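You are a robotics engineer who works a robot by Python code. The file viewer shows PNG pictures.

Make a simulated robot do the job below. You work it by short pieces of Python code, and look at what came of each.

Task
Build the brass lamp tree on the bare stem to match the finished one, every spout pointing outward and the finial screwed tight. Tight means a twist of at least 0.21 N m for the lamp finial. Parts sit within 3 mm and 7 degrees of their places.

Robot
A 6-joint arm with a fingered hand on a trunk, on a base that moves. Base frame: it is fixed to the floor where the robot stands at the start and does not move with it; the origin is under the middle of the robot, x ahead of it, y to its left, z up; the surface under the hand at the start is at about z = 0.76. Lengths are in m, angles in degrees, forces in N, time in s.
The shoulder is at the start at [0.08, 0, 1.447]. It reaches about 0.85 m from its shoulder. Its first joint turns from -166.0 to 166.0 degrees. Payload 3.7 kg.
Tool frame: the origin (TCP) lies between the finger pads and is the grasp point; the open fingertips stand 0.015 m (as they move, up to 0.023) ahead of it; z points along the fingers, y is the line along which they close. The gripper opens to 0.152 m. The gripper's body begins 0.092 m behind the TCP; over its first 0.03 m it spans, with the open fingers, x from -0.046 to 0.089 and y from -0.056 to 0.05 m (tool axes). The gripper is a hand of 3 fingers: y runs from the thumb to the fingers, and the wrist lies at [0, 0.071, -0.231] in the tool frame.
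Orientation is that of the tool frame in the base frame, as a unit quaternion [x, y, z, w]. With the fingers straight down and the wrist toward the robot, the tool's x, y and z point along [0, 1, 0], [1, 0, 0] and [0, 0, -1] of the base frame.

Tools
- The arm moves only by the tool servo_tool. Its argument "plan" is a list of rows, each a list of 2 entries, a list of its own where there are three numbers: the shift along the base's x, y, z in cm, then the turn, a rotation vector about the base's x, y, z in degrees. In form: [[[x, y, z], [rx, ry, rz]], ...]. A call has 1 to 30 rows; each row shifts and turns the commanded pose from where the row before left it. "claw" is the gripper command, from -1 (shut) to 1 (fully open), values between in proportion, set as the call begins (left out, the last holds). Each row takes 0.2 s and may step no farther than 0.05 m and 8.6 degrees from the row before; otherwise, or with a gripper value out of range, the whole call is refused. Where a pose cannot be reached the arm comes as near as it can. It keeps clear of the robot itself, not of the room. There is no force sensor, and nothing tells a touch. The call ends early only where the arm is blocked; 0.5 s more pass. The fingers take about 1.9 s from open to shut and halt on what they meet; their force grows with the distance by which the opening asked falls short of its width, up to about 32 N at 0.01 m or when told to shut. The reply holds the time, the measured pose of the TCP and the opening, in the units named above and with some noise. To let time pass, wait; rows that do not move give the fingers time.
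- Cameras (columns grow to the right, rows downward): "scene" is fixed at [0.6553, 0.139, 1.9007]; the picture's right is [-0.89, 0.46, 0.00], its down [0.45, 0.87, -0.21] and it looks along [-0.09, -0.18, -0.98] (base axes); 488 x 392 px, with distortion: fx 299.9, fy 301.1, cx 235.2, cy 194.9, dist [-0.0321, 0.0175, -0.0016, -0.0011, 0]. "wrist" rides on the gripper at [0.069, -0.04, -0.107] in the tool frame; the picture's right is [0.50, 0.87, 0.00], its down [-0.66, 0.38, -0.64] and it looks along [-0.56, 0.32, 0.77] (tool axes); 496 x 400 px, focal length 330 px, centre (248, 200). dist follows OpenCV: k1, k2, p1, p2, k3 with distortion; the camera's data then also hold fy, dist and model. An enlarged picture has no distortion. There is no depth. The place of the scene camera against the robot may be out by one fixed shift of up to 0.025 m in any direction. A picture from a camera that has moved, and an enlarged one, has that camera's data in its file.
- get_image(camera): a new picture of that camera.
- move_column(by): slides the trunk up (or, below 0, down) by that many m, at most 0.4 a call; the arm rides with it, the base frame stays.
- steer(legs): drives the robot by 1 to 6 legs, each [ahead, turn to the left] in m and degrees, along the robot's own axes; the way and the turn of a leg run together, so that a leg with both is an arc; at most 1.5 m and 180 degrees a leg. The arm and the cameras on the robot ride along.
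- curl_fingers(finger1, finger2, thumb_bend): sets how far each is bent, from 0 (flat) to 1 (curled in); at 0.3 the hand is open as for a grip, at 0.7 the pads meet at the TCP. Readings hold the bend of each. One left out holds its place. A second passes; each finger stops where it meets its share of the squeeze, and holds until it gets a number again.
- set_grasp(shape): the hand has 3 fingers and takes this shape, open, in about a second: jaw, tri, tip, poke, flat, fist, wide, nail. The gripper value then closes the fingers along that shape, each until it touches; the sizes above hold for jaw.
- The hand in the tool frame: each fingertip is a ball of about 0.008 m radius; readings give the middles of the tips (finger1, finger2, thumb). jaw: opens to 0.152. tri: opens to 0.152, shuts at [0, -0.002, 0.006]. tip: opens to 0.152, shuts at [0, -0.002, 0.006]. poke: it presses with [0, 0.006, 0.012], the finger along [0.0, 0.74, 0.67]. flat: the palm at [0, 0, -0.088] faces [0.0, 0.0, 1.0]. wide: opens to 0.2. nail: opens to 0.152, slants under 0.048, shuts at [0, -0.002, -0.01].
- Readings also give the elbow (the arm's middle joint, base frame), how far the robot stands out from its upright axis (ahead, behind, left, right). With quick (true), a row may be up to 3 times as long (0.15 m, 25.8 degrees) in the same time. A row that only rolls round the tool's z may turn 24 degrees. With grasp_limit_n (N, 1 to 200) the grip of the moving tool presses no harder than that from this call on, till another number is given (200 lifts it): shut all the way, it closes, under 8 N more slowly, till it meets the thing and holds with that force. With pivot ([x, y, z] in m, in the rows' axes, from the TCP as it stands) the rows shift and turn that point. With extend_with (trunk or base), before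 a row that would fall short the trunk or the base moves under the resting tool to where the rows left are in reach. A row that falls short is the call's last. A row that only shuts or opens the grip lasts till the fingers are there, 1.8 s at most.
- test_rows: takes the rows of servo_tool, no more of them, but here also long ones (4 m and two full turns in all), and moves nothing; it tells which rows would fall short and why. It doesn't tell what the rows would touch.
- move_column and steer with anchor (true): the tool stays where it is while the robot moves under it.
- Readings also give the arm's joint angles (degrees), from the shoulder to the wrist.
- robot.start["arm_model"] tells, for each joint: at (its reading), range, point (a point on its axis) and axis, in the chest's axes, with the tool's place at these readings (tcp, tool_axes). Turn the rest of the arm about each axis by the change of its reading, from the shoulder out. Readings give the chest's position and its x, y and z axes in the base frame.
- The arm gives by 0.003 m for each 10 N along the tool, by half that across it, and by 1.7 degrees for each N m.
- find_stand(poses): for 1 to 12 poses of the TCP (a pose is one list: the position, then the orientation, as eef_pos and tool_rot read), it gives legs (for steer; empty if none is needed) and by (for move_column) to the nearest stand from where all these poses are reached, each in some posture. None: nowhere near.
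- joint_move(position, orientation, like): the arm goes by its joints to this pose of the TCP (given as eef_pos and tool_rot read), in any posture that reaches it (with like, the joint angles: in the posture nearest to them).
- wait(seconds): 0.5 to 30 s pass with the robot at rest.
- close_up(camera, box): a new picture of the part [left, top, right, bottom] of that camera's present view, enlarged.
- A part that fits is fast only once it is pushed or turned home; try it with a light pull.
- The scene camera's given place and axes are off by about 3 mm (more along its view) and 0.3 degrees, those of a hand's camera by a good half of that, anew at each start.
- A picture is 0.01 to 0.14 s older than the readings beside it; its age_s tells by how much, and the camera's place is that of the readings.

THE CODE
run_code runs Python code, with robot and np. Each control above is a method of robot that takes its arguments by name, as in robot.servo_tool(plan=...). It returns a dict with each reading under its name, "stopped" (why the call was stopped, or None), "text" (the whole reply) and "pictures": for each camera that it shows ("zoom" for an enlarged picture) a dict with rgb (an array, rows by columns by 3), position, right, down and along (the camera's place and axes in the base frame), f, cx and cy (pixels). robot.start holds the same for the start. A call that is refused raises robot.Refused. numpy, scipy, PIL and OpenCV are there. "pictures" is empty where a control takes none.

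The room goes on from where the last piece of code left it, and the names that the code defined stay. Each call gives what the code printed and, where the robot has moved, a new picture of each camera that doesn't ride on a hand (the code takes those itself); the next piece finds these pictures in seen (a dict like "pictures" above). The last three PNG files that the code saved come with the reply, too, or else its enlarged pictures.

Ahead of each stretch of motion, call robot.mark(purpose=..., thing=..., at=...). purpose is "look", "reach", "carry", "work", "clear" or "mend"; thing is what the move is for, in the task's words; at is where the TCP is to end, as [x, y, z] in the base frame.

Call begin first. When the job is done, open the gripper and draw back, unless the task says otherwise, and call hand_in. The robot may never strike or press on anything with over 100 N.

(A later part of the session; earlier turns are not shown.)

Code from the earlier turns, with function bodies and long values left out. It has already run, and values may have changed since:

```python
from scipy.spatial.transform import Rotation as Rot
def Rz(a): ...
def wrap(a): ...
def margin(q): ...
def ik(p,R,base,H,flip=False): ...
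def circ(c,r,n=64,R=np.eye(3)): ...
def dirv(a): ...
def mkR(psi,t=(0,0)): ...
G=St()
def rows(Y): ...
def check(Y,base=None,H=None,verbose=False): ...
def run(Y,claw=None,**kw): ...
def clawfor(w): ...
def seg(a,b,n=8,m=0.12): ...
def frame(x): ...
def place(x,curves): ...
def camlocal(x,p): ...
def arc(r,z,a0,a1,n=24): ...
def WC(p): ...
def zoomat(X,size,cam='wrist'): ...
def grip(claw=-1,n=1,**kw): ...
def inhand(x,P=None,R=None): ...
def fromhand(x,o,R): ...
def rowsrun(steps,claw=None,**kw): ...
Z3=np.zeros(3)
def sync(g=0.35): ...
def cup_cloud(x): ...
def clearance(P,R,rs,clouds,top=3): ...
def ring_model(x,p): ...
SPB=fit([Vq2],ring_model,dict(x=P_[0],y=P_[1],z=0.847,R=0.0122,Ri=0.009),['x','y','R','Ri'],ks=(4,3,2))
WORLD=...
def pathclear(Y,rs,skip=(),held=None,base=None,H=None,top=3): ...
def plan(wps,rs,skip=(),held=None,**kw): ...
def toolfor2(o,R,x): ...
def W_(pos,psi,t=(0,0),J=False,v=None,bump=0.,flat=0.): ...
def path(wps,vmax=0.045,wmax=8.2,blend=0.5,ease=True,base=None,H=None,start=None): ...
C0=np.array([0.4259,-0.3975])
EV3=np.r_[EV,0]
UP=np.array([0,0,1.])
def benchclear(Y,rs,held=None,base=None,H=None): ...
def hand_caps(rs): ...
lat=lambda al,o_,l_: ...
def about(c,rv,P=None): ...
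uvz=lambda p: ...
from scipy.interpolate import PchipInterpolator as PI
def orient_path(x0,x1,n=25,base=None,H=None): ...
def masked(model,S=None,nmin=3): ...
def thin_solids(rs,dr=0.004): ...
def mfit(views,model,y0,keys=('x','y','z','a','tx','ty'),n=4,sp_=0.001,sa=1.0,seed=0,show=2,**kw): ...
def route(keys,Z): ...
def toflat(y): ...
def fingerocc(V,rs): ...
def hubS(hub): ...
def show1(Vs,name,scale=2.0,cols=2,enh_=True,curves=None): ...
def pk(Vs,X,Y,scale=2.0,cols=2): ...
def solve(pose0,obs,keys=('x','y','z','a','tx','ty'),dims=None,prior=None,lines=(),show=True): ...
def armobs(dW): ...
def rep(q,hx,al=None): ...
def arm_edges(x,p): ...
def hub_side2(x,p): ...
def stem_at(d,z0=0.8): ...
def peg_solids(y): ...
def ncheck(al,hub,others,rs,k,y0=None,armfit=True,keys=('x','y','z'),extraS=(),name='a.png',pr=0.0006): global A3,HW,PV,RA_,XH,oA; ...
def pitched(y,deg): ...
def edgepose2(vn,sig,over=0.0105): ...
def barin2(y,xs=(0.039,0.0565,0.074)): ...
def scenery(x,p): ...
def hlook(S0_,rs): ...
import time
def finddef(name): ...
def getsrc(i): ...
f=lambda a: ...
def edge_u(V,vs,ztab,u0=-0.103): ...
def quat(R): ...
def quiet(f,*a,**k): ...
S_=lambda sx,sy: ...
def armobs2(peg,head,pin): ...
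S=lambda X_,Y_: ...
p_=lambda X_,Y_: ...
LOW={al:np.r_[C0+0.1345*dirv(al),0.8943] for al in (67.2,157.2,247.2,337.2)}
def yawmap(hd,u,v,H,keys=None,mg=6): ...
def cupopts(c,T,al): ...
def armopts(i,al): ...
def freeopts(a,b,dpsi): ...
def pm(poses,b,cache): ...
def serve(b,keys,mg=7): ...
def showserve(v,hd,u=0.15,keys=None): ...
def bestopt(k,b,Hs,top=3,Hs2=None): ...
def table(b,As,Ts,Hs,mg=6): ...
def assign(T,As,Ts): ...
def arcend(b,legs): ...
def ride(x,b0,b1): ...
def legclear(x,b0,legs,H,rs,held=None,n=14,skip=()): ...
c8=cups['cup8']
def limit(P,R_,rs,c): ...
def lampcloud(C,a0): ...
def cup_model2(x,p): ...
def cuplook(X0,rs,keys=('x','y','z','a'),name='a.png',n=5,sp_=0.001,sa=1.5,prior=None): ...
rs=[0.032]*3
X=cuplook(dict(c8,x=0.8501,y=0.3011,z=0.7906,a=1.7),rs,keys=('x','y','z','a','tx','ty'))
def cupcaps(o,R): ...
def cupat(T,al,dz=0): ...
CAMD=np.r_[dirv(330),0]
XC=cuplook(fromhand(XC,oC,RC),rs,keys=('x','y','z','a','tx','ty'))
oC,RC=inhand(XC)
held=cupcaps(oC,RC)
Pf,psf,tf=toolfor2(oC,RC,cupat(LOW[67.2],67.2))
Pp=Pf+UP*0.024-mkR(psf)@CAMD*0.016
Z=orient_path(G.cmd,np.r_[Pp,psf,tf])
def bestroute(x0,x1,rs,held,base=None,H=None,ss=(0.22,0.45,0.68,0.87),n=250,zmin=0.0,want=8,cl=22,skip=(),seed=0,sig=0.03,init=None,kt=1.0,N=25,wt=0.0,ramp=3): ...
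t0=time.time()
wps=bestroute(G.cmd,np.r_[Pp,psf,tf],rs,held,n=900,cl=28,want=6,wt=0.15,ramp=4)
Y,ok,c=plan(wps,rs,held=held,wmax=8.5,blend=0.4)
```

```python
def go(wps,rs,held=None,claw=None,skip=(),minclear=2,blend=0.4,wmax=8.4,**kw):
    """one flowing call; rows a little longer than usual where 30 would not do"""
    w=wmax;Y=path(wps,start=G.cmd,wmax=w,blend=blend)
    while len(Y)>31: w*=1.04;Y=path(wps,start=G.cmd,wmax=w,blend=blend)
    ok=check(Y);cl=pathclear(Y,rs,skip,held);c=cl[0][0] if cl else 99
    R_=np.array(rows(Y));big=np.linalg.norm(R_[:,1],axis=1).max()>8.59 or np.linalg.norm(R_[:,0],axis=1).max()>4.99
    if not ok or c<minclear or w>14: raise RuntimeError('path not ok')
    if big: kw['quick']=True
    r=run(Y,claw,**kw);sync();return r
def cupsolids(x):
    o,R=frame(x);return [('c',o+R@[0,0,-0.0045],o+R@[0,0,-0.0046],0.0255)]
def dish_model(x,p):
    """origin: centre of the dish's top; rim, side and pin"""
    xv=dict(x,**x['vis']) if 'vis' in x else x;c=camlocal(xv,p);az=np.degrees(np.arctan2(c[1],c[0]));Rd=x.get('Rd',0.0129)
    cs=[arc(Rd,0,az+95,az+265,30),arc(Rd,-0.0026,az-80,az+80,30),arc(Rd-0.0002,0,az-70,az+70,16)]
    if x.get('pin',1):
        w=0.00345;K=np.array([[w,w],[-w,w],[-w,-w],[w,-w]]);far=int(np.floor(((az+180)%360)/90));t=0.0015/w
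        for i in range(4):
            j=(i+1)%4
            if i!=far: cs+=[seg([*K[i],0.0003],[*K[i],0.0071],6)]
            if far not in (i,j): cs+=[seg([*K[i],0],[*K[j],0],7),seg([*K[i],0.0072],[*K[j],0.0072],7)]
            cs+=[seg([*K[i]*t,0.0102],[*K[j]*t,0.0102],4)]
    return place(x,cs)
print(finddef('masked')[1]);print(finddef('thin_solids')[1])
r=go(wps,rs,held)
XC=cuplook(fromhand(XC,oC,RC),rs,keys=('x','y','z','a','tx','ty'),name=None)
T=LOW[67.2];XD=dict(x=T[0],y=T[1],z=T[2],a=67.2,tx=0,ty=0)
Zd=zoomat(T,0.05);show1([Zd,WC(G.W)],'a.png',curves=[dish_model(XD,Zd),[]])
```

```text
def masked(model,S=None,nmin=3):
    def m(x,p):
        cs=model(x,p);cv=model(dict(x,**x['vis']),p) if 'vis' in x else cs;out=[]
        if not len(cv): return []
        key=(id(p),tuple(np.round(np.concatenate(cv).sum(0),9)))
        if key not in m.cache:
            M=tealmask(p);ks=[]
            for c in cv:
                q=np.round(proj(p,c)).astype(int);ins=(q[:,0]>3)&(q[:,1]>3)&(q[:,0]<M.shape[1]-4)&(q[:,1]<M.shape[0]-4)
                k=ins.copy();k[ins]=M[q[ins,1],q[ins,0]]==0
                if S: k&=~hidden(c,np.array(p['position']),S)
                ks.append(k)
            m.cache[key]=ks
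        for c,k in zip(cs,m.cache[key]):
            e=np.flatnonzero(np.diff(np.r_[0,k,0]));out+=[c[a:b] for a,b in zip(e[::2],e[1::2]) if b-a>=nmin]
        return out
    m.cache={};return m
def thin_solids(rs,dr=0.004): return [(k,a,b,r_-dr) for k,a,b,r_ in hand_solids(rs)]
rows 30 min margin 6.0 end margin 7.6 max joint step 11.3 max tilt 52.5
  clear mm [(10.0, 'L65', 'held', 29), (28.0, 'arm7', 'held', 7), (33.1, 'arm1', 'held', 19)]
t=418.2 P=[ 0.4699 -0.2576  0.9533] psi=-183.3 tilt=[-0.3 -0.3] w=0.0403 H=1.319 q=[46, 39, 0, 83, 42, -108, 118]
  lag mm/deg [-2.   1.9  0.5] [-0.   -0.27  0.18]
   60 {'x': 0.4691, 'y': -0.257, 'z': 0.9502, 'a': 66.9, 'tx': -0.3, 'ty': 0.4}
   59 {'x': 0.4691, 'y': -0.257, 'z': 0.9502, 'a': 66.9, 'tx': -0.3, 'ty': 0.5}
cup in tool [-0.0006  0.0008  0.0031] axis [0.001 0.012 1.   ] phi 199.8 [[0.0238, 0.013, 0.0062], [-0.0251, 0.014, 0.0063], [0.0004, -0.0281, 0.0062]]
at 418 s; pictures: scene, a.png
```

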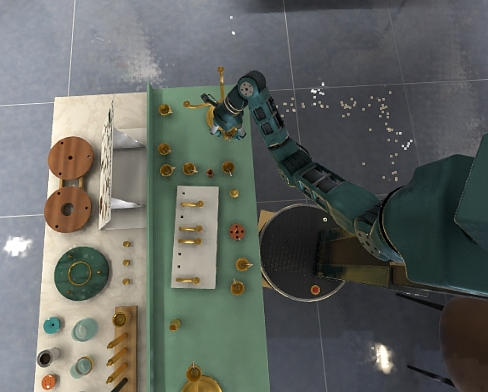

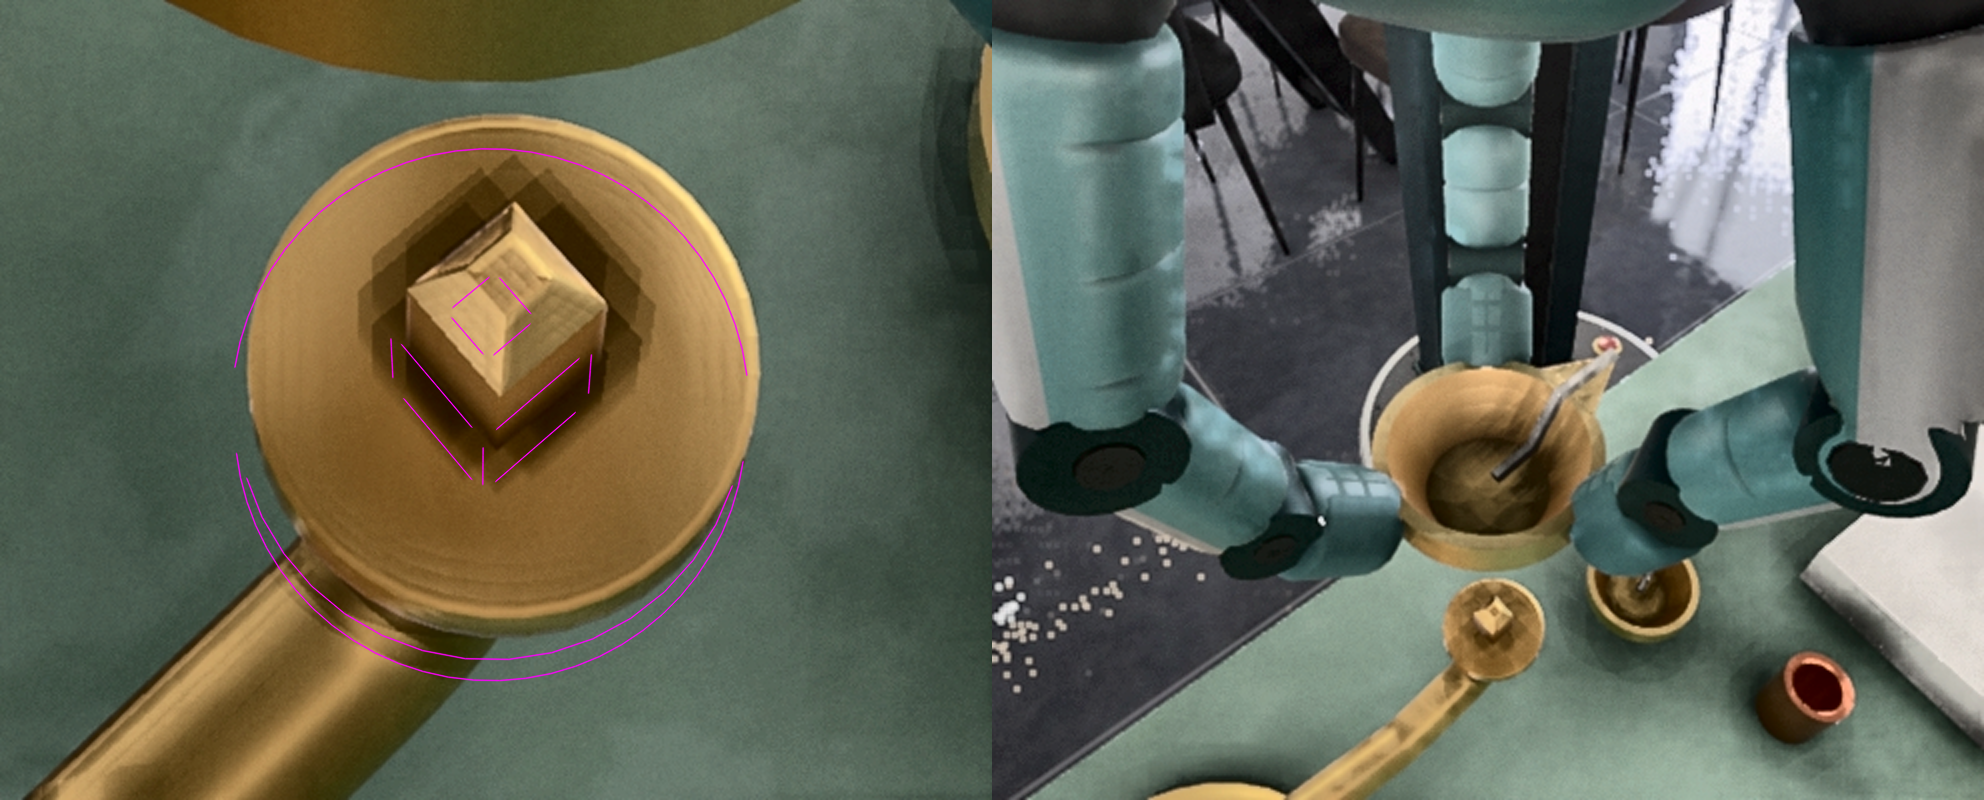

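```python
def dishlook(XD,XC,rs,keys=('x','y','z','a'),prior=None,name='a.png',n=5):
    Zd=fingerocc(zoomat(np.array([XD['x'],XD['y'],XD['z']]),0.05),rs);m=masked(dish_model,thin_solids(rs,0.004)+cupsolids(XC))
    X=mfit([Zd],m,XD,keys=keys,n=n,sp_=0.001,sa=1,ks=(24,16,10,6,4,3,2),show=2,**({'prior':prior} if prior else {}))
    o,R=frame(XC);f=o+R@[0,0,-0.032];e=f-[X['x'],X['y'],X['z']];al=XD['a']
    print('foot minus dish: out %.1f left %.1f up %.1f  yaw %.1f tilt %s'%(e[:2]@dirv(al)*1e3,e[:2]@dirv(al+90)*1e3,e[2]*1e3,wrap(XC['a']-X['a']),np.round([XC['tx'],XC['ty']],1)))
    if name: show1([Zd,WC(G.W)],name,curves=[m(X,Zd),[]],scale=1.5)
    return X,e
X1,e=dishlook(XD,XC,rs,keys=('x','y','a'),name=None)
X2,e=dishlook(XD,XC,rs)
Zs=zoomat(np.r_[C0,0.89],0.34,'scene')
for al in (157.2,247.2,337.2):
    Z_=zoomat(LOW[al],0.17,'scene')
    try: x=mfit([Z_],lambda x,p: place(x,[circ((0,0,0),0.0127,40)]),dict(x=LOW[al][0],y=LOW[al][1],z=LOW[al][2],a=0,tx=0,ty=0),keys=('x','y'),n=3,show=1);print(al,LOW[al])
    except Exception as ex: print(al,ex)
```

```text
53 {'x': 0.4777, 'y': -0.2715, 'a': 66.4}
   52 {'x': 0.4777, 'y': -0.2715, 'a': 66.9}
foot minus dish: out 9.8 left 13.7 up 23.9  yaw 0.5 tilt [-0.3  0.4]
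   53 {'x': 0.4777, 'y': -0.2714, 'z': 0.8939, 'a': 66.4}
   51 {'x': 0.4777, 'y': -0.2713, 'z': 0.8939, 'a': 66.5}
foot minus dish: out 9.7 left 13.6 up 24.3  yaw 0.5 tilt [-0.3  0.4]
   0 {'x': 0.3019, 'y': -0.3454}
157.2 [ 0.3019 -0.3454  0.8943]
   19 {'x': 0.3744, 'y': -0.522}
247.2 [ 0.3738 -0.5215  0.8943]
   24 {'x': 0.552, 'y': -0.4485}
337.2 [ 0.5499 -0.4496  0.8943]
at 418 s; pictures: a.png
```

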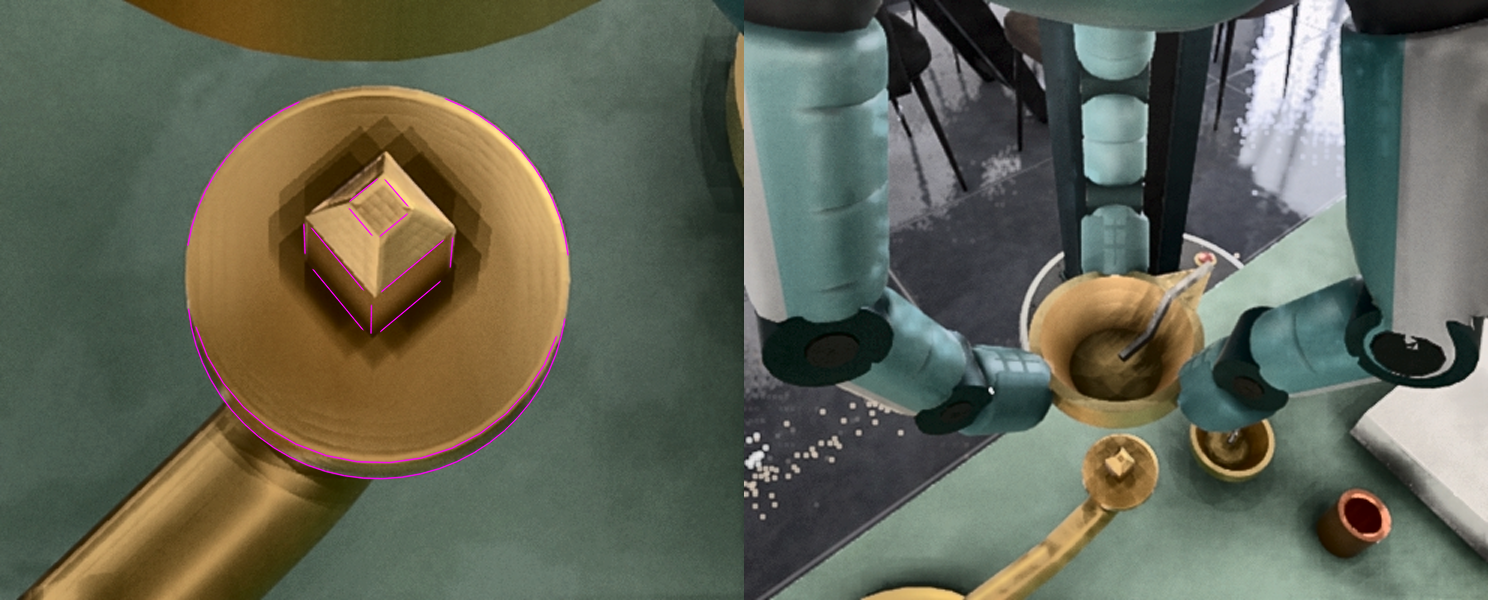

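```python
XD=dict(X2);oC,RC=inhand(XC)
def cupto(XC,XD,up,gain=0.5):
    """shift and turn that put the cup's foot 'up' above the dish"""
    o,R=frame(XC);f=o+R@[0,0,-0.032];rv=Rot.from_matrix(Rz(XD['a'])@R.T).as_rotvec(degrees=True)*[0.6,0.6,1]
    return about(f,rv,G.P)+np.array([XD['x'],XD['y'],XD['z']+up])-f-(G.cmd[:3]-G.P)*gain,rv
d,rv=cupto(XC,XD,0.0135,0.3);dl=d*[1,1,0];print(d,rv)
r=rowsrun([(dl*0.35+UP*d[2]*0.1,rv*0.5),(dl*0.4+UP*d[2]*0.3,rv*0.5),(dl*0.2+UP*d[2]*0.35,Z3),(dl*0.05+UP*d[2]*0.25,Z3)])
XC=cuplook(fromhand(XC,oC,RC),rs,keys=('x','y','z','a','tx','ty'),name=None)
X1,e=dishlook(dict(XD,pin=0),XC,rs,keys=('x','y'))
```

```text
[ 0.0083 -0.0138 -0.0107] [ 0.152  -0.2315 -0.4738]
t=419.7 P=[ 0.4781 -0.273   0.943 ] psi=-183.8 tilt=[ 0.3 -0.6] w=0.0402 H=1.319 q=[45, 41, 0, 77, 41, -104, 116]
  cmd [   0.4792   -0.273     0.9424 -183.7455    0.0996   -0.7373] lag mm [-1.1 -0.1  0.7]
   66 {'x': 0.4772, 'y': -0.2725, 'z': 0.94, 'a': 66.4, 'tx': 0.3, 'ty': -0.4}
   66 {'x': 0.4772, 'y': -0.2725, 'z': 0.9401, 'a': 66.4, 'tx': 0.3, 'ty': -0.4}
cup in tool [-0.0005  0.001   0.003 ] axis [-0.     0.005  1.   ] phi 199.8 [[0.0238, 0.013, 0.0062], [-0.0251, 0.014, 0.0063], [0.0004, -0.0281, 0.0062]]
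   17 {'x': 0.4764, 'y': -0.2718}
   16 {'x': 0.4765, 'y': -0.2718}
foot minus dish: out -0.1 left -1.0 up 14.1  yaw -0.0 tilt [ 0.3 -0.4]
at 420 s; pictures: scene, a.png
```

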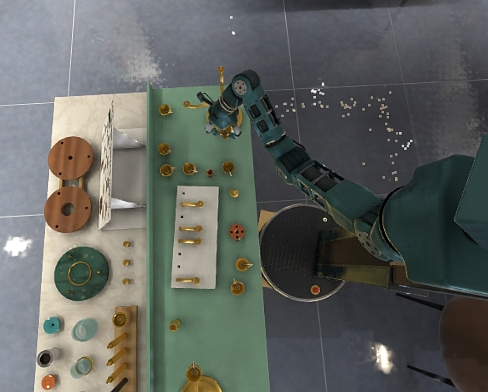

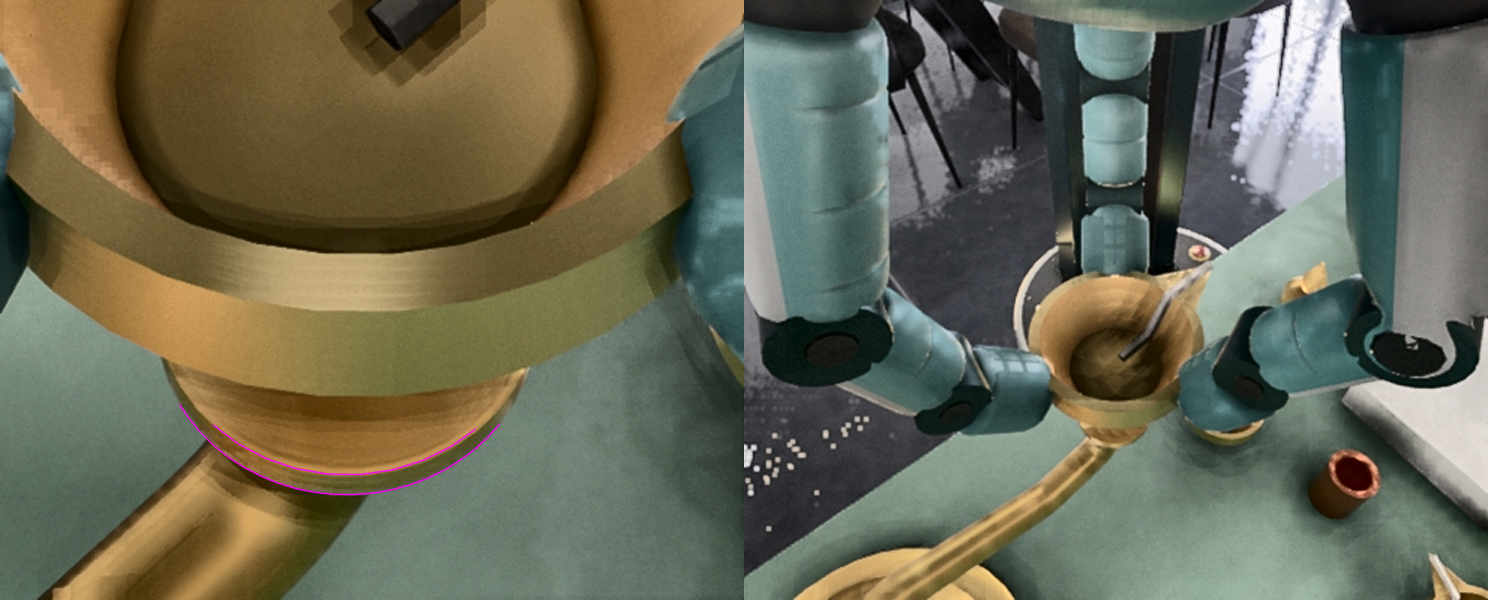

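```python
XD=dict(XD,x=X1['x'],y=X1['y']);oC,RC=inhand(XC)
robot.mark(purpose='work',thing='cup',at=[float(v) for v in G.cmd[:3]-UP*0.014])
d,rv=cupto(XC,XD,0.0055,0.0);dl=d*[1,1,0];print(d,rv)
r=rowsrun([(dl+UP*d[2]*0.15,rv),(UP*d[2]*0.35,Z3),(UP*d[2]*0.32,Z3),(UP*d[2]*0.18,Z3)])
XC=cuplook(fromhand(XC,oC,RC),rs,keys=('x','y','z','a','tx','ty'),name=None)
X1,e=dishlook(dict(XD,pin=0),XC,rs,keys=('x','y'))
```

```text
[-0.0008  0.0006 -0.0086] [-0.1985  0.2167  0.0401]
t=421.0 P=[ 0.4771 -0.2731  0.9354] psi=-183.8 tilt=[ 0.4 -0.6] w=0.0404 H=1.319 q=[45, 40, 0, 75, 41, -103, 115]
  cmd [   0.4785   -0.2724    0.9338 -183.7043   -0.0984   -0.5206] lag mm [-0.8 -0.5  1.2]
   72 {'x': 0.4762, 'y': -0.2724, 'z': 0.9325, 'a': 66.3, 'tx': 1.1, 'ty': -0.7}
   71 {'x': 0.4762, 'y': -0.2724, 'z': 0.9324, 'a': 66.3, 'tx': 1.1, 'ty': -0.7}
cup in tool [-0.0005  0.001   0.003 ] axis [-0.012 -0.002  1.   ] phi 199.9 [[0.0238, 0.013, 0.0062], [-0.0251, 0.014, 0.0063], [0.0004, -0.0281, 0.0062]]
   7 {'x': 0.476, 'y': -0.2713}
   7 {'x': 0.476, 'y': -0.2713}
foot minus dish: out -0.3 left -0.8 up 6.5  yaw -0.2 tilt [ 1.1 -0.7]
at 421 s; pictures: scene, a.png
```

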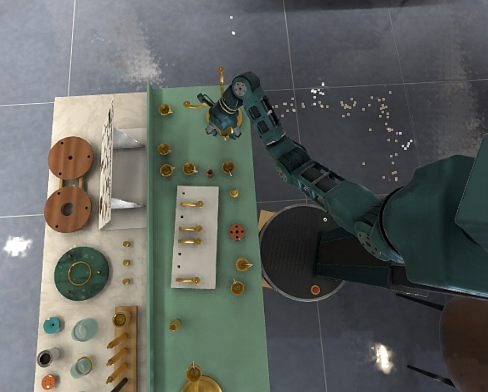

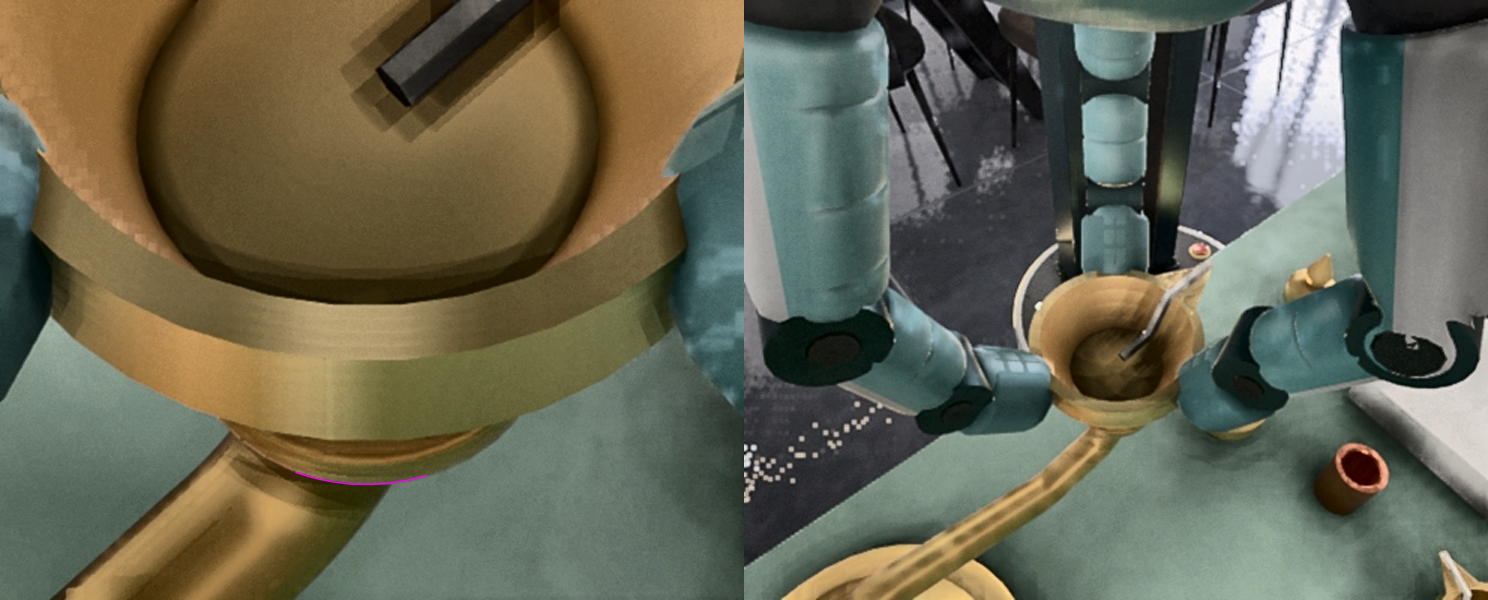

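```python
oC0=inhand(XC)[0];XD=dict(XD,x=X1['x'],y=X1['y']);oC,RC=inhand(XC)
r=rowsrun([(lat(67.2,0.1,0.4)-UP*0.0015,Z3),(-UP*0.0025,Z3),(-UP*0.0018,Z3),(-UP*0.0008,Z3)])
XC=cuplook(fromhand(XC,oC,RC),rs,keys=('x','y','z','a','tx','ty'))
o,R=frame(XC);print('foot above dish mm',((o+R@[0,0,-0.032])[2]-XD['z'])*1e3)
```

```text
t=422.5 P=[ 0.4782 -0.2717  0.9287] psi=-183.8 tilt=[ 0.4 -0.6] w=0.0404 H=1.319 q=[45, 40, 0, 75, 41, -102, 115]
  cmd [   0.4781   -0.2721    0.9272 -183.7043   -0.0984   -0.5206] lag mm [-0.  -0.   1.9]
   68 {'x': 0.4773, 'y': -0.2711, 'z': 0.9256, 'a': 66.3, 'tx': 1.1, 'ty': -0.8}
   68 {'x': 0.4773, 'y': -0.2711, 'z': 0.9256, 'a': 66.2, 'tx': 1.1, 'ty': -0.8}
cup in tool [-0.0005  0.001   0.0031] axis [-0.013 -0.003  1.   ] phi 199.9 [[0.0238, 0.013, 0.0062], [-0.0251, 0.014, 0.0063], [0.0004, -0.0281, 0.0062]]
foot above dish mm -0.3241291814619629
at 422 s; pictures: scene, a.png
```

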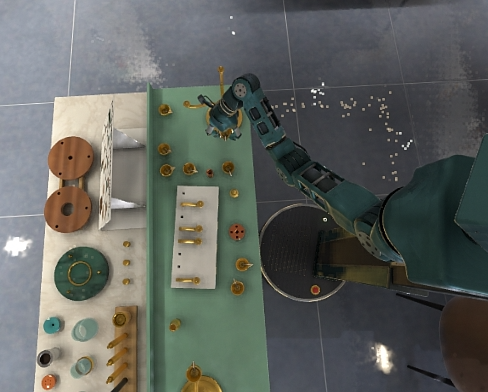

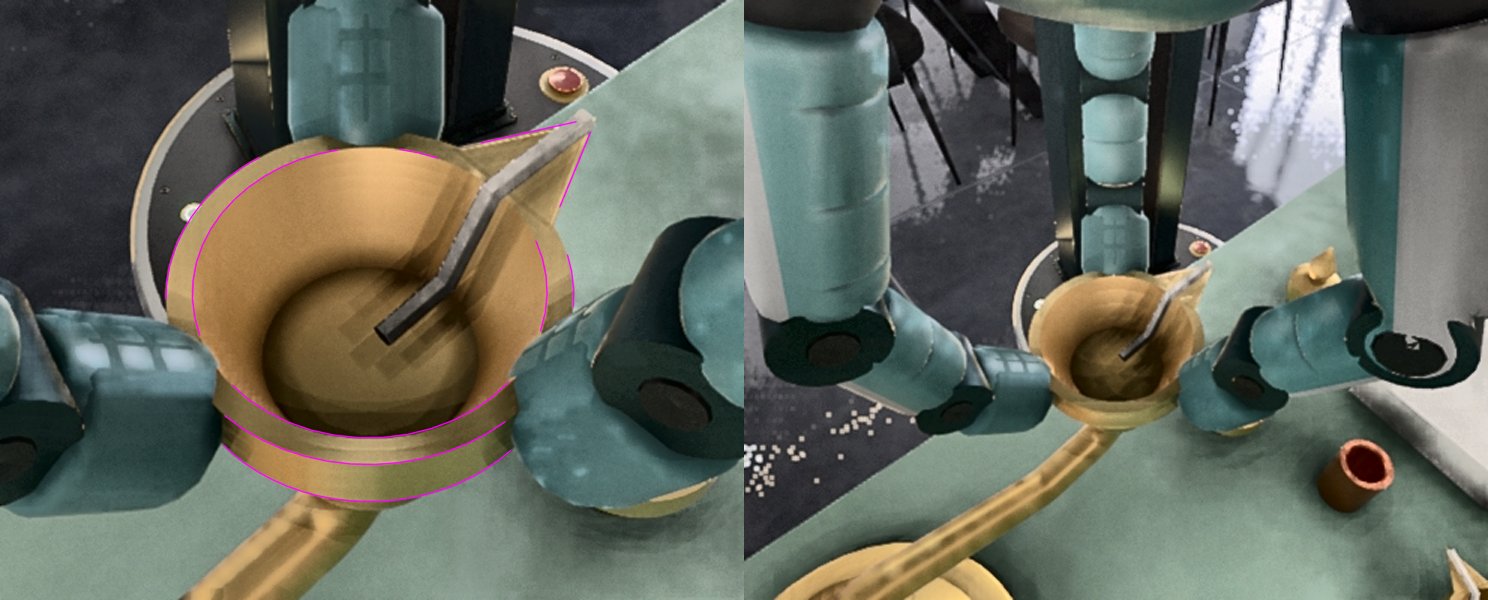

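```python
robot.mark(purpose='clear',thing='cup',at=[float(v) for v in G.cmd[:3]+UP*0.03])
r=grip(clawfor(0.060));rs=[0.038]*3
XC=cuplook(XC,rs,keys=('x','y','z','a','tx','ty'));print('rim above dish',XC['z']-XD['z'])
WORLD['C67']=cup_cloud(cupat(LOW[67.2],67.2))
q0=ik(G.P,G.R,G.base,G.H)
S0=np.array([SPB['x'],SPB['y'],0.843])
for ps in range(0,360,15):
    qa=[ik(S0+UP*d,mkR(ps),G.base,G.H) for d in (0,0.05)];qc=[ik(np.r_[C0,z],mkR(ps),G.base,G.H) for z in (0.945,1.03,1.112)]
    print(ps,'pick',[round(margin(q)) for q in qa],None if qa[0] is None else round(qa[0][6]),clearance(S0,mkR(ps),[0.03]*3,{k:WORLD[k] for k in ('ref','wall','arm7')},1),'place',[round(margin(q)) for q in qc],None if qc[2] is None else round(qc[2][6]))
```

```text
t=424.0 P=[ 0.4782 -0.2719  0.9286] psi=-183.8 tilt=[ 0.3 -0.6] w=0.0589 H=1.319 q=[45, 40, 0, 75, 41, -102, 115]
tips [[0.0334, 0.0194, 0.0057], [-0.033, 0.0193, 0.006], [-0.0003, -0.0386, 0.0072]] bend [0.54, 0.54, 0.54]
   78 {'x': 0.478, 'y': -0.27, 'z': 0.9234, 'a': 66.1, 'tx': -1.2, 'ty': 0.6}
   76 {'x': 0.478, 'y': -0.27, 'z': 0.9234, 'a': 66.1, 'tx': -1.2, 'ty': 0.6}
cup in tool [-0.0019  0.0004  0.0052] axis [0.028 0.02  0.999] phi 200.0 [[0.0334, 0.0194, 0.0057], [-0.033, 0.0193, 0.006], [-0.0003, -0.0386, 0.0072]]
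rim above dish 0.029516526654404185
0 pick [-99, -99] None [(19.0, 'cam', 'ref')] place [-99, -99, -99] None
15 pick [-99, -99] None [(32.9, 'cam', 'ref')] place [-99, -99, -99] None
30 pick [-99, -99] None [(51.6, 'cam', 'ref')] place [-99, -99, 8] -112
45 pick [-99, -99] None [(42.2, 'wrist', 'ref')] place [9, 26, 23] -130
60 pick [-99, -99] None [(37.4, 'wrist', 'ref')] place [26, 31, 25] -145
75 pick [-99, -99] None [(40.3, 'wrist', 'ref')] place [19, 15, 13] -159
90 pick [-99, -99] None [(50.2, 'wrist', 'ref')] place [1, 0, -1] -173
105 pick [-99, -99] None [(61.1, 'wrist', 'ref')] place [1, -1, -1] 173
120 pick [-99, 23] None [(57.3, 'thd', 'wall')] place [19, 15, 12] 160
135 pick [20, 35] -117 [(53.7, 'thd', 'wall')] place [26, 30, 25] 146
150 pick [30, 30] -137 [(51.9, 'thd', 'wall')] place [10, 27, 23] 131
165 pick [15, 12] -157 [(49.5, 'f2p', 'ref')] place [-99, 0, 10] 113
180 pick [-5, -6] -177 [(50.6, 'f2p', 'ref')] place [-99, -99, -99] None
195 pick [10, 8] 162 [(56.7, 'f2p', 'ref')] place [-99, -99, -99] None
210 pick [31, 26] 141 [(63.4, 'thd', 'wall')] place [-99, -99, -99] None
225 pick [23, 37] 122 [(62.7, 'f1d', 'wall')] place [-99, -99, -99] None
240 pick [-99, 27] None [(57.3, 'f1d', 'wall')] place [-99, -99, -99] None
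255 pick [-99, 2] None [(53.7, 'f1d', 'wall')] place [-99, -99, -99] None
270 pick [-99, -99] None [(51.9, 'f1d', 'wall')] place [-99, -99, -99] None
285 pick [-99, -99] None [(49.5, 'thp', 'ref')] place [-99, -99, -99] None
300 pick [-99, -99] None [(50.6, 'thp', 'ref')] place [-99, -99, -99] None
315 pick [-99, -99] None [(40.0, 'cam', 'ref')] place [-99, -99, -99] None
330 pick [-99, -99] None [(26.8, 'cam', 'ref')] place [-99, -99, -99] None
345 pick [-99, -99] None [(16.4, 'cam', 'ref')] place [-99, -99, -99] None
at 424 s; pictures: scene, a.png
```

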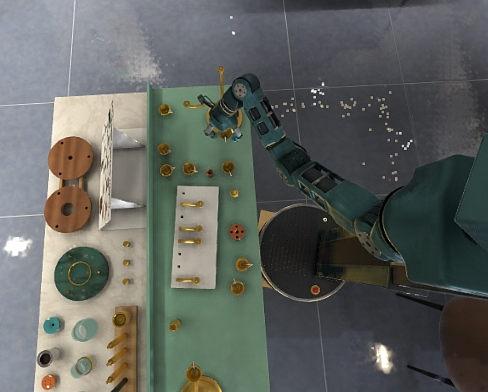

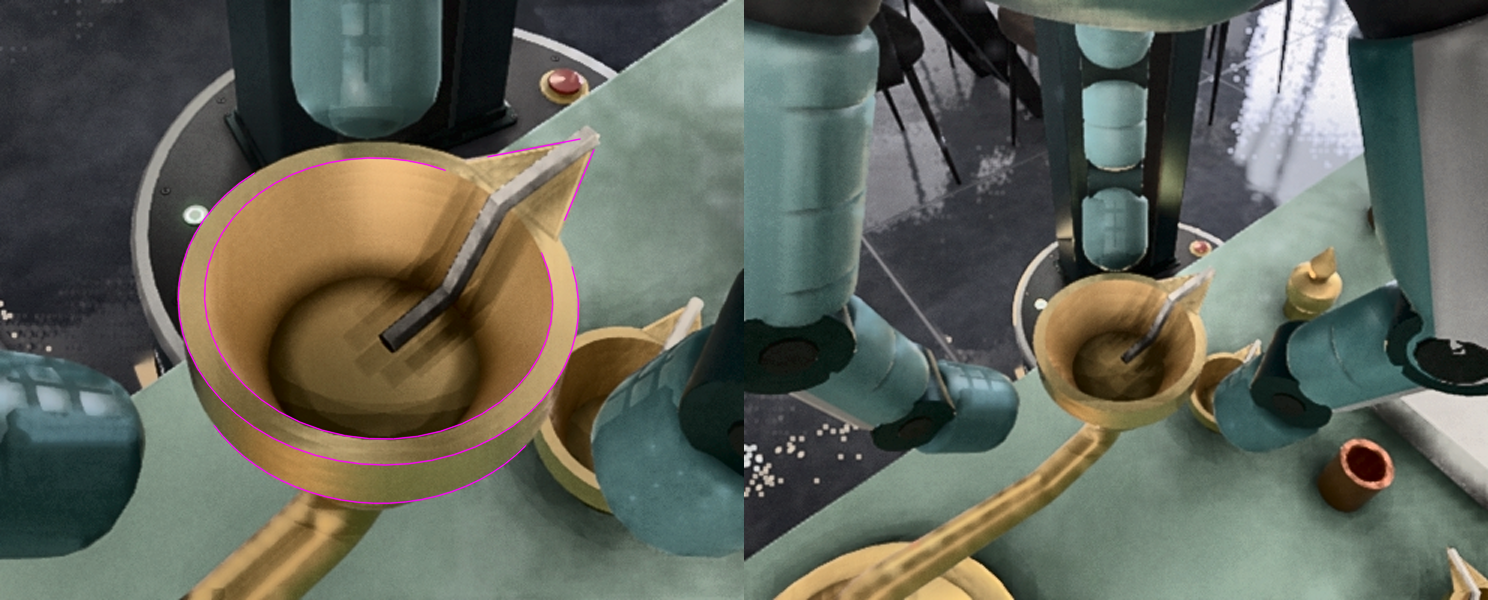

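```python
def depart(x1,rs,held=None,up=0.028,vup=0.02,**kw):
    x0=G.cmd.copy();x0[2]+=up
    return [W_(x0[:3],x0[3],x0[4:],v=vup)]+bestroute(x0,np.array(x1,float),rs,held,**kw)
robot.mark(purpose='reach',thing='brass spacer',at=[float(SPB['x']),float(SPB['y']),0.843])
x1=np.r_[SPB['x'],SPB['y'],0.882,215,0,0]
wps=depart(x1,rs,n=300,cl=30,want=8,kt=0.3)
r=go(wps,rs,minclear=1)
Zr=zoomat(np.array([SPB['x'],SPB['y'],0.815]),0.11)
Zt=fingerocc(zoomat(np.array([SPB['x'],SPB['y'],0.847]),0.05),rs)
XS=mfit([Zt],masked(ring_model,thin_solids(rs)),dict(SPB,a=0,tx=0,ty=0),keys=('x','y','Ri','R'),n=6,sp_=0.0015,ks=(24,16,10,6,4,3,2),show=2)
show1([Zt,Zr],'a.png',curves=[ring_model(XS,Zt),[]])
```

```text
route margin 8.0 clear 30.2 length 0.713 turn 39 lean share 0.30 ['u 0.0886 v 0.2754 z 0.9750', 'u 0.1289 v 0.4432 z 0.9458', 'u 0.1874 v 0.5899 z 0.9315', 'u 0.2167 v 0.7035 z 0.9051']
rows 19 min margin 8.0 end margin 32.5 max joint step 7.4 max tilt 0.5
  clear mm [(4.5, 'C67', 'f1t', 1), (28.3, 'spacer', 'tht', 19), (30.4, 'L65', 'f1t', 1)]
t=428.1 P=[0.9308 0.2422 0.8819] psi=-145.1 tilt=[0.2 0.1] w=0.0589 H=1.319 q=[-35, 46, 0, 54, 25, -68, 140]
  lag mm/deg [-0.6 -2.   0.2] [-0.06  0.19  0.11]
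   24 {'x': 0.9336, 'y': 0.242, 'Ri': 0.0089, 'R': 0.0127}
   16 {'x': 0.9327, 'y': 0.2424, 'Ri': 0.0099, 'R': 0.0129}
at 428 s; pictures: scene, a.png
```

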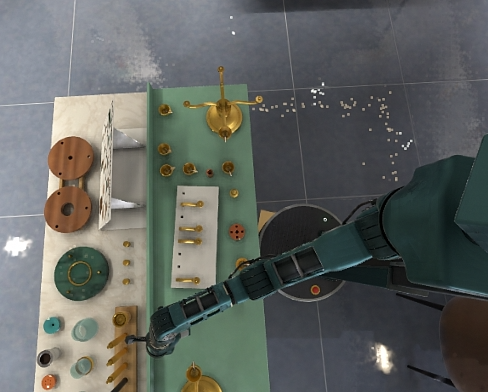

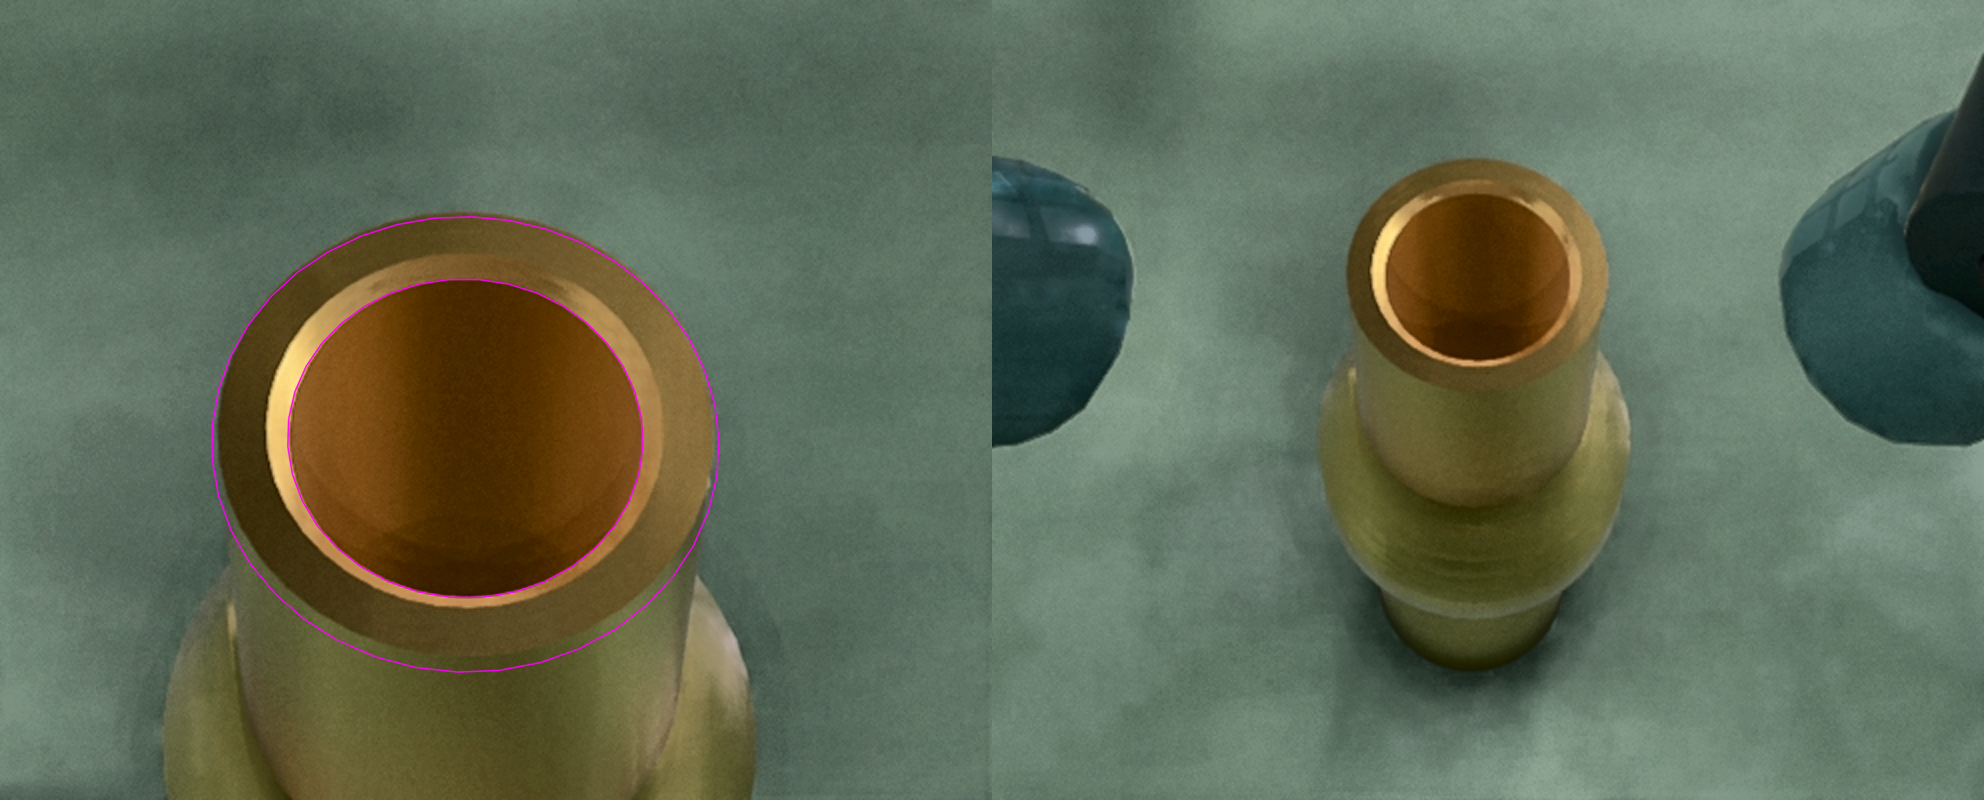

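```python
def tube_model(x,p):
    """origin: centre of the top; R outer, Rc chamfer, Ri bore, hs length"""
    xv=dict(x,**x['vis']) if 'vis' in x else x;c=camlocal(xv,p);az=np.degrees(np.arctan2(c[1],c[0]));R_=x['R'];hs=x['hs']
    cs=[circ((0,0,0),R_,50),circ((0,0,0),x['Rc'],40),arc(x['Ri'],-0.001,az+70,az+290,26)]
    b=np.degrees(np.arccos(R_/np.linalg.norm(c[:2])))
    if x.get('bot',1): cs+=[arc(R_,-hs,az-b+3,az+b-3,50)]
    for sg in (1,-1):
        e=R_*dirv(az+sg*b)
        for z0,z1 in x['sides']: cs+=[seg([*e,-z0],[*e,-z1],10)]
    return place(x,cs)
XS=dict(x=0.933,y=0.2422,z=0.847,a=0,tx=0,ty=0,R=0.0126,Rc=0.0099,Ri=0.0089,hs=0.087,sides=((0.003,0.024),(0.076,0.086)))
Zb=zoomat(np.array([XS['x'],XS['y'],0.765]),0.05);m=masked(tube_model,thin_solids(rs))
XS=mfit([Zt,Zb,Zr],m,XS,keys=('x','y','z','R','Rc','Ri'),n=6,sp_=0.001,ks=(16,10,6,4,3,2),show=3)
show1([Zt,Zb],'a.png',curves=[m(XS,Zt),m(XS,Zb)])
```

```text
134 {'x': 0.9314, 'y': 0.2431, 'z': 0.844, 'R': 0.0126, 'Rc': 0.0099, 'Ri': 0.0089}
   127 {'x': 0.931, 'y': 0.2434, 'z': 0.8426, 'R': 0.0127, 'Rc': 0.0094, 'Ri': 0.0093}
   81 {'x': 0.9283, 'y': 0.2451, 'z': 0.836, 'R': 0.014, 'Rc': 0.0092, 'Ri': 0.0093}
at 428 s; pictures: a.png
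```

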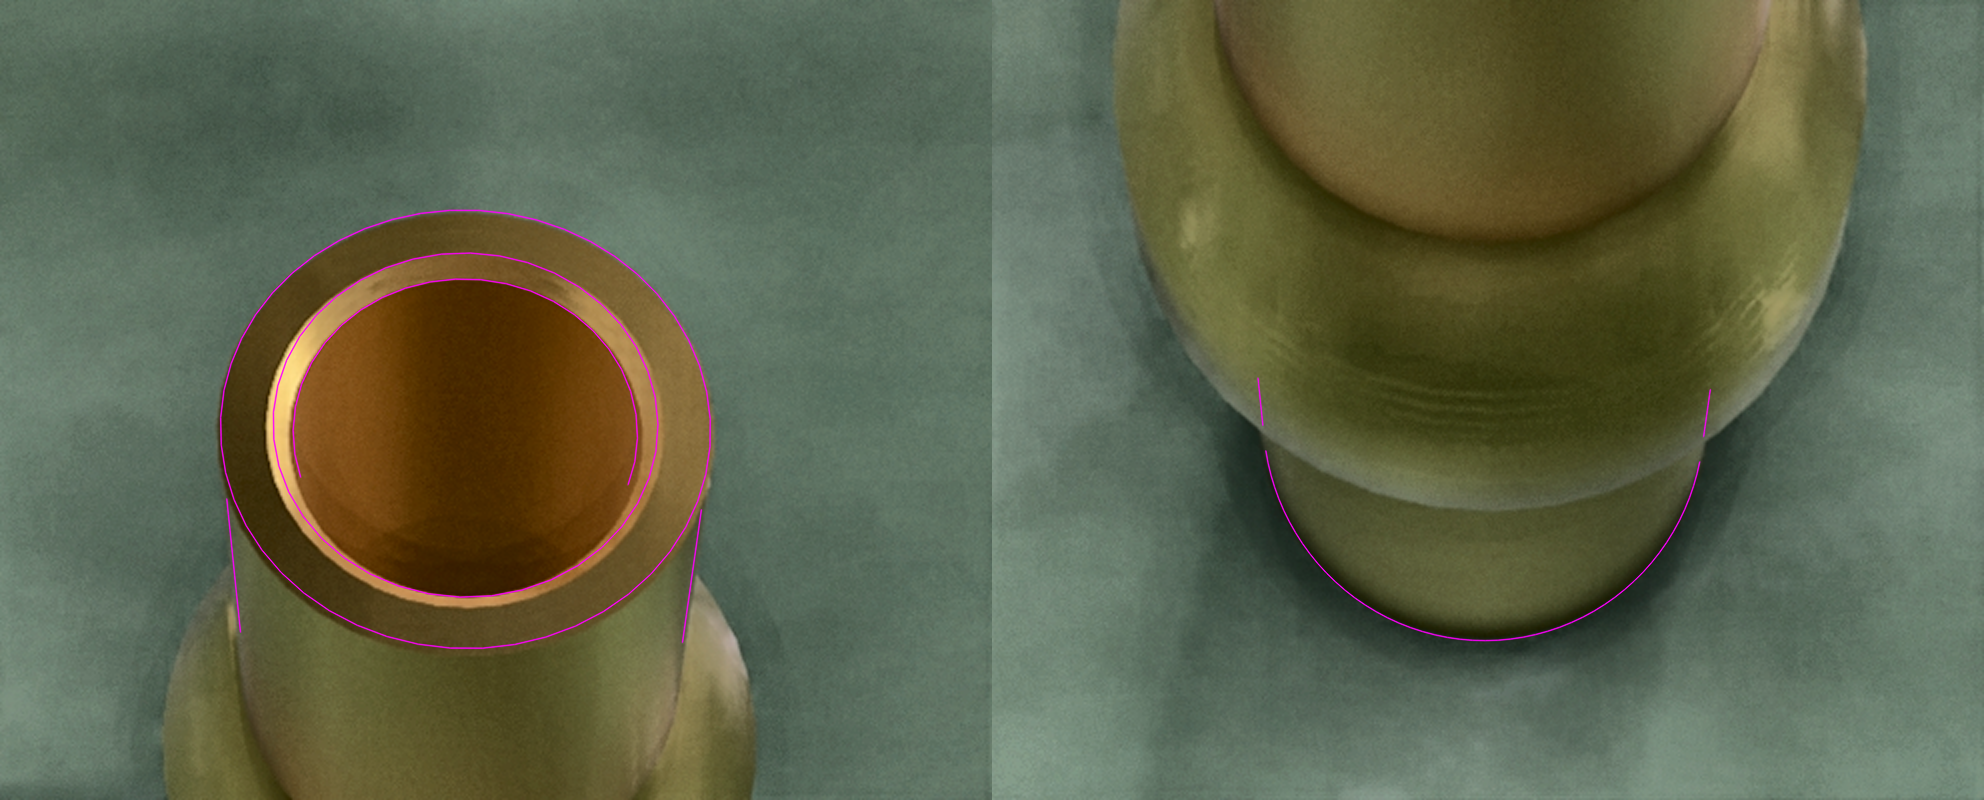

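```python
XS=mfit([Zt,Zb,Zr],m,dict(XS,z=0.8465,x=0.9323,y=0.2426),keys=('x','y','R','Rc','Ri','hs'),n=6,sp_=0.0005,ks=(10,6,4,3,2),show=2)
Pg=np.array([XS['x'],XS['y'],0.842]);d=Pg-G.P-(G.cmd[:3]-G.P)*0.5;dl=d*[1,1,0];print(d)
r=rowsrun([(dl*0.5+UP*d[2]*0.2,Z3),(dl*0.45+UP*d[2]*0.3,Z3),(dl*0.05+UP*d[2]*0.27,Z3),(UP*d[2]*0.16,Z3),(UP*d[2]*0.07,Z3)],claw=clawfor(0.038));rs=[0.027]*3
def tubelook(X0,rs,keys=('x','y','z'),name='a.png',S=(),n=5,prior=None,ks=(12,8,5,3,2)):
    o,R=frame(X0);Zt=fingerocc(zoomat(o,0.05),rs);Zb=fingerocc(zoomat(o-R[:,2]*(X0['hs']-0.004),0.05),rs);m=masked(tube_model,thin_solids(rs,0.004)+list(S))
    X=mfit([Zt,Zb],m,X0,keys=keys,n=n,sp_=0.0008,sa=0.5,ks=ks,show=2,**({'prior':prior} if prior else {}))
    o,R=inhand(X);print('top in tool',o.round(4),'bottom',(o-R[:,2]*X['hs']).round(4),G.last['fingertips'])
    if name: show1([Zt,Zb],name,curves=[m(X,Zt),m(X,Zb)],scale=1.5)
    return X
XS=tubelook(dict(XS,sides=((0.003,0.024),(0.08,0.086))),rs)
```

```text
125 {'x': 0.9328, 'y': 0.2424, 'R': 0.0126, 'Rc': 0.0099, 'Ri': 0.0089, 'hs': 0.087}
   94 {'x': 0.9324, 'y': 0.2422, 'R': 0.012, 'Rc': 0.0095, 'Ri': 0.0086, 'hs': 0.0868}
[ 0.0014 -0.0003 -0.04  ]
t=429.4 P=[0.9326 0.2433 0.8429] psi=-145.1 tilt=[0.4 0.1] w=0.0374 H=1.319 q=[-35, 47, 0, 42, 28, -59, 135]
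  cmd [   0.9334    0.243     0.8421 -145.021     0.0658    0.0388] lag mm [-0.3  0.2  0.8]
   61 {'x': 0.9322, 'y': 0.2433, 'z': 0.8456}
   57 {'x': 0.9322, 'y': 0.2433, 'z': 0.8456}
top in tool [-0.0003  0.0003 -0.0027] bottom [0.0003 0.0004 0.0843] [[0.0236, 0.0132, 0.0069], [-0.023, 0.0128, 0.0061], [-0.0001, -0.0269, 0.0059]]
at 429 s; pictures: scene, a.png
```

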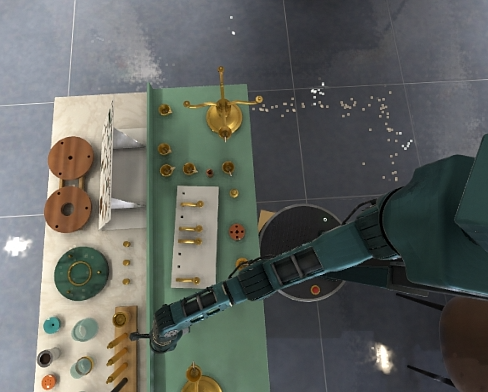

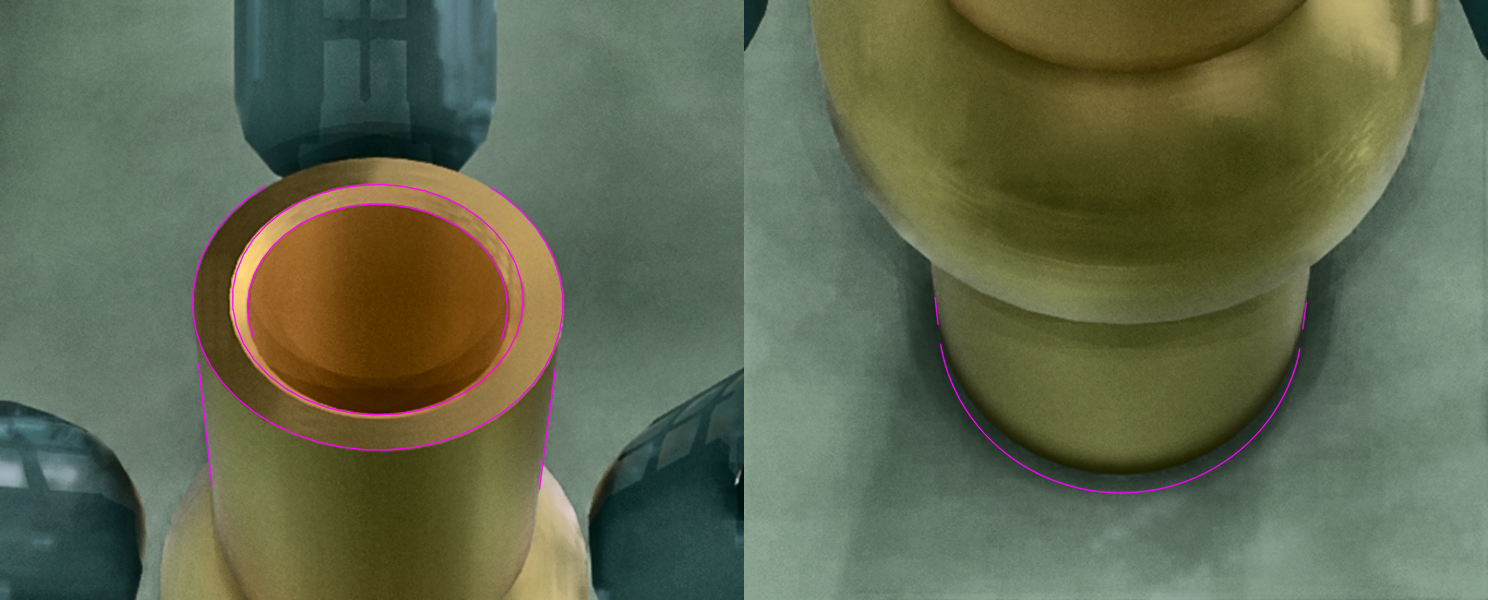

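```python
XS=tubelook(dict(XS,hs=0.084),rs,keys=('x','y','z','hs'),name=None);print(XS['hs'])
r=grip(-1,grasp_limit_n=24);rs=[0.0205]*3
XS=tubelook(XS,rs,keys=('x','y','z','tx','ty'))
```

```text
90 {'x': 0.932, 'y': 0.2434, 'z': 0.8453, 'hs': 0.0841}
   90 {'x': 0.9323, 'y': 0.2432, 'z': 0.8458, 'hs': 0.0834}
top in tool [-0.0004  0.0004 -0.0025] bottom [0.0001 0.0006 0.0816] [[0.0236, 0.0132, 0.0069], [-0.023, 0.0128, 0.0061], [-0.0001, -0.0269, 0.0059]]
0.08408392009372244
t=430.7 P=[0.9334 0.2424 0.8428] psi=-145.0 tilt=[0.2 0.2] w=0.0198 H=1.319 q=[-35, 47, 0, 42, 28, -59, 135]
tips [[0.0137, 0.0085, 0.0063], [-0.0148, 0.0089, 0.0057], [0.0002, -0.0167, 0.0048]] bend [0.66, 0.65, 0.64]
   90 {'x': 0.9331, 'y': 0.2424, 'z': 0.8467, 'tx': -0.2, 'ty': -0.0}
   88 {'x': 0.9331, 'y': 0.2424, 'z': 0.8467, 'tx': -0.2, 'ty': -0.0}
top in tool [-0.0002  0.0002 -0.0039] bottom [0.0004 0.0004 0.0802] [[0.0137, 0.0085, 0.0063], [-0.0148, 0.0089, 0.0057], [0.0002, -0.0167, 0.0048]]
at 431 s; pictures: scene, a.png
```

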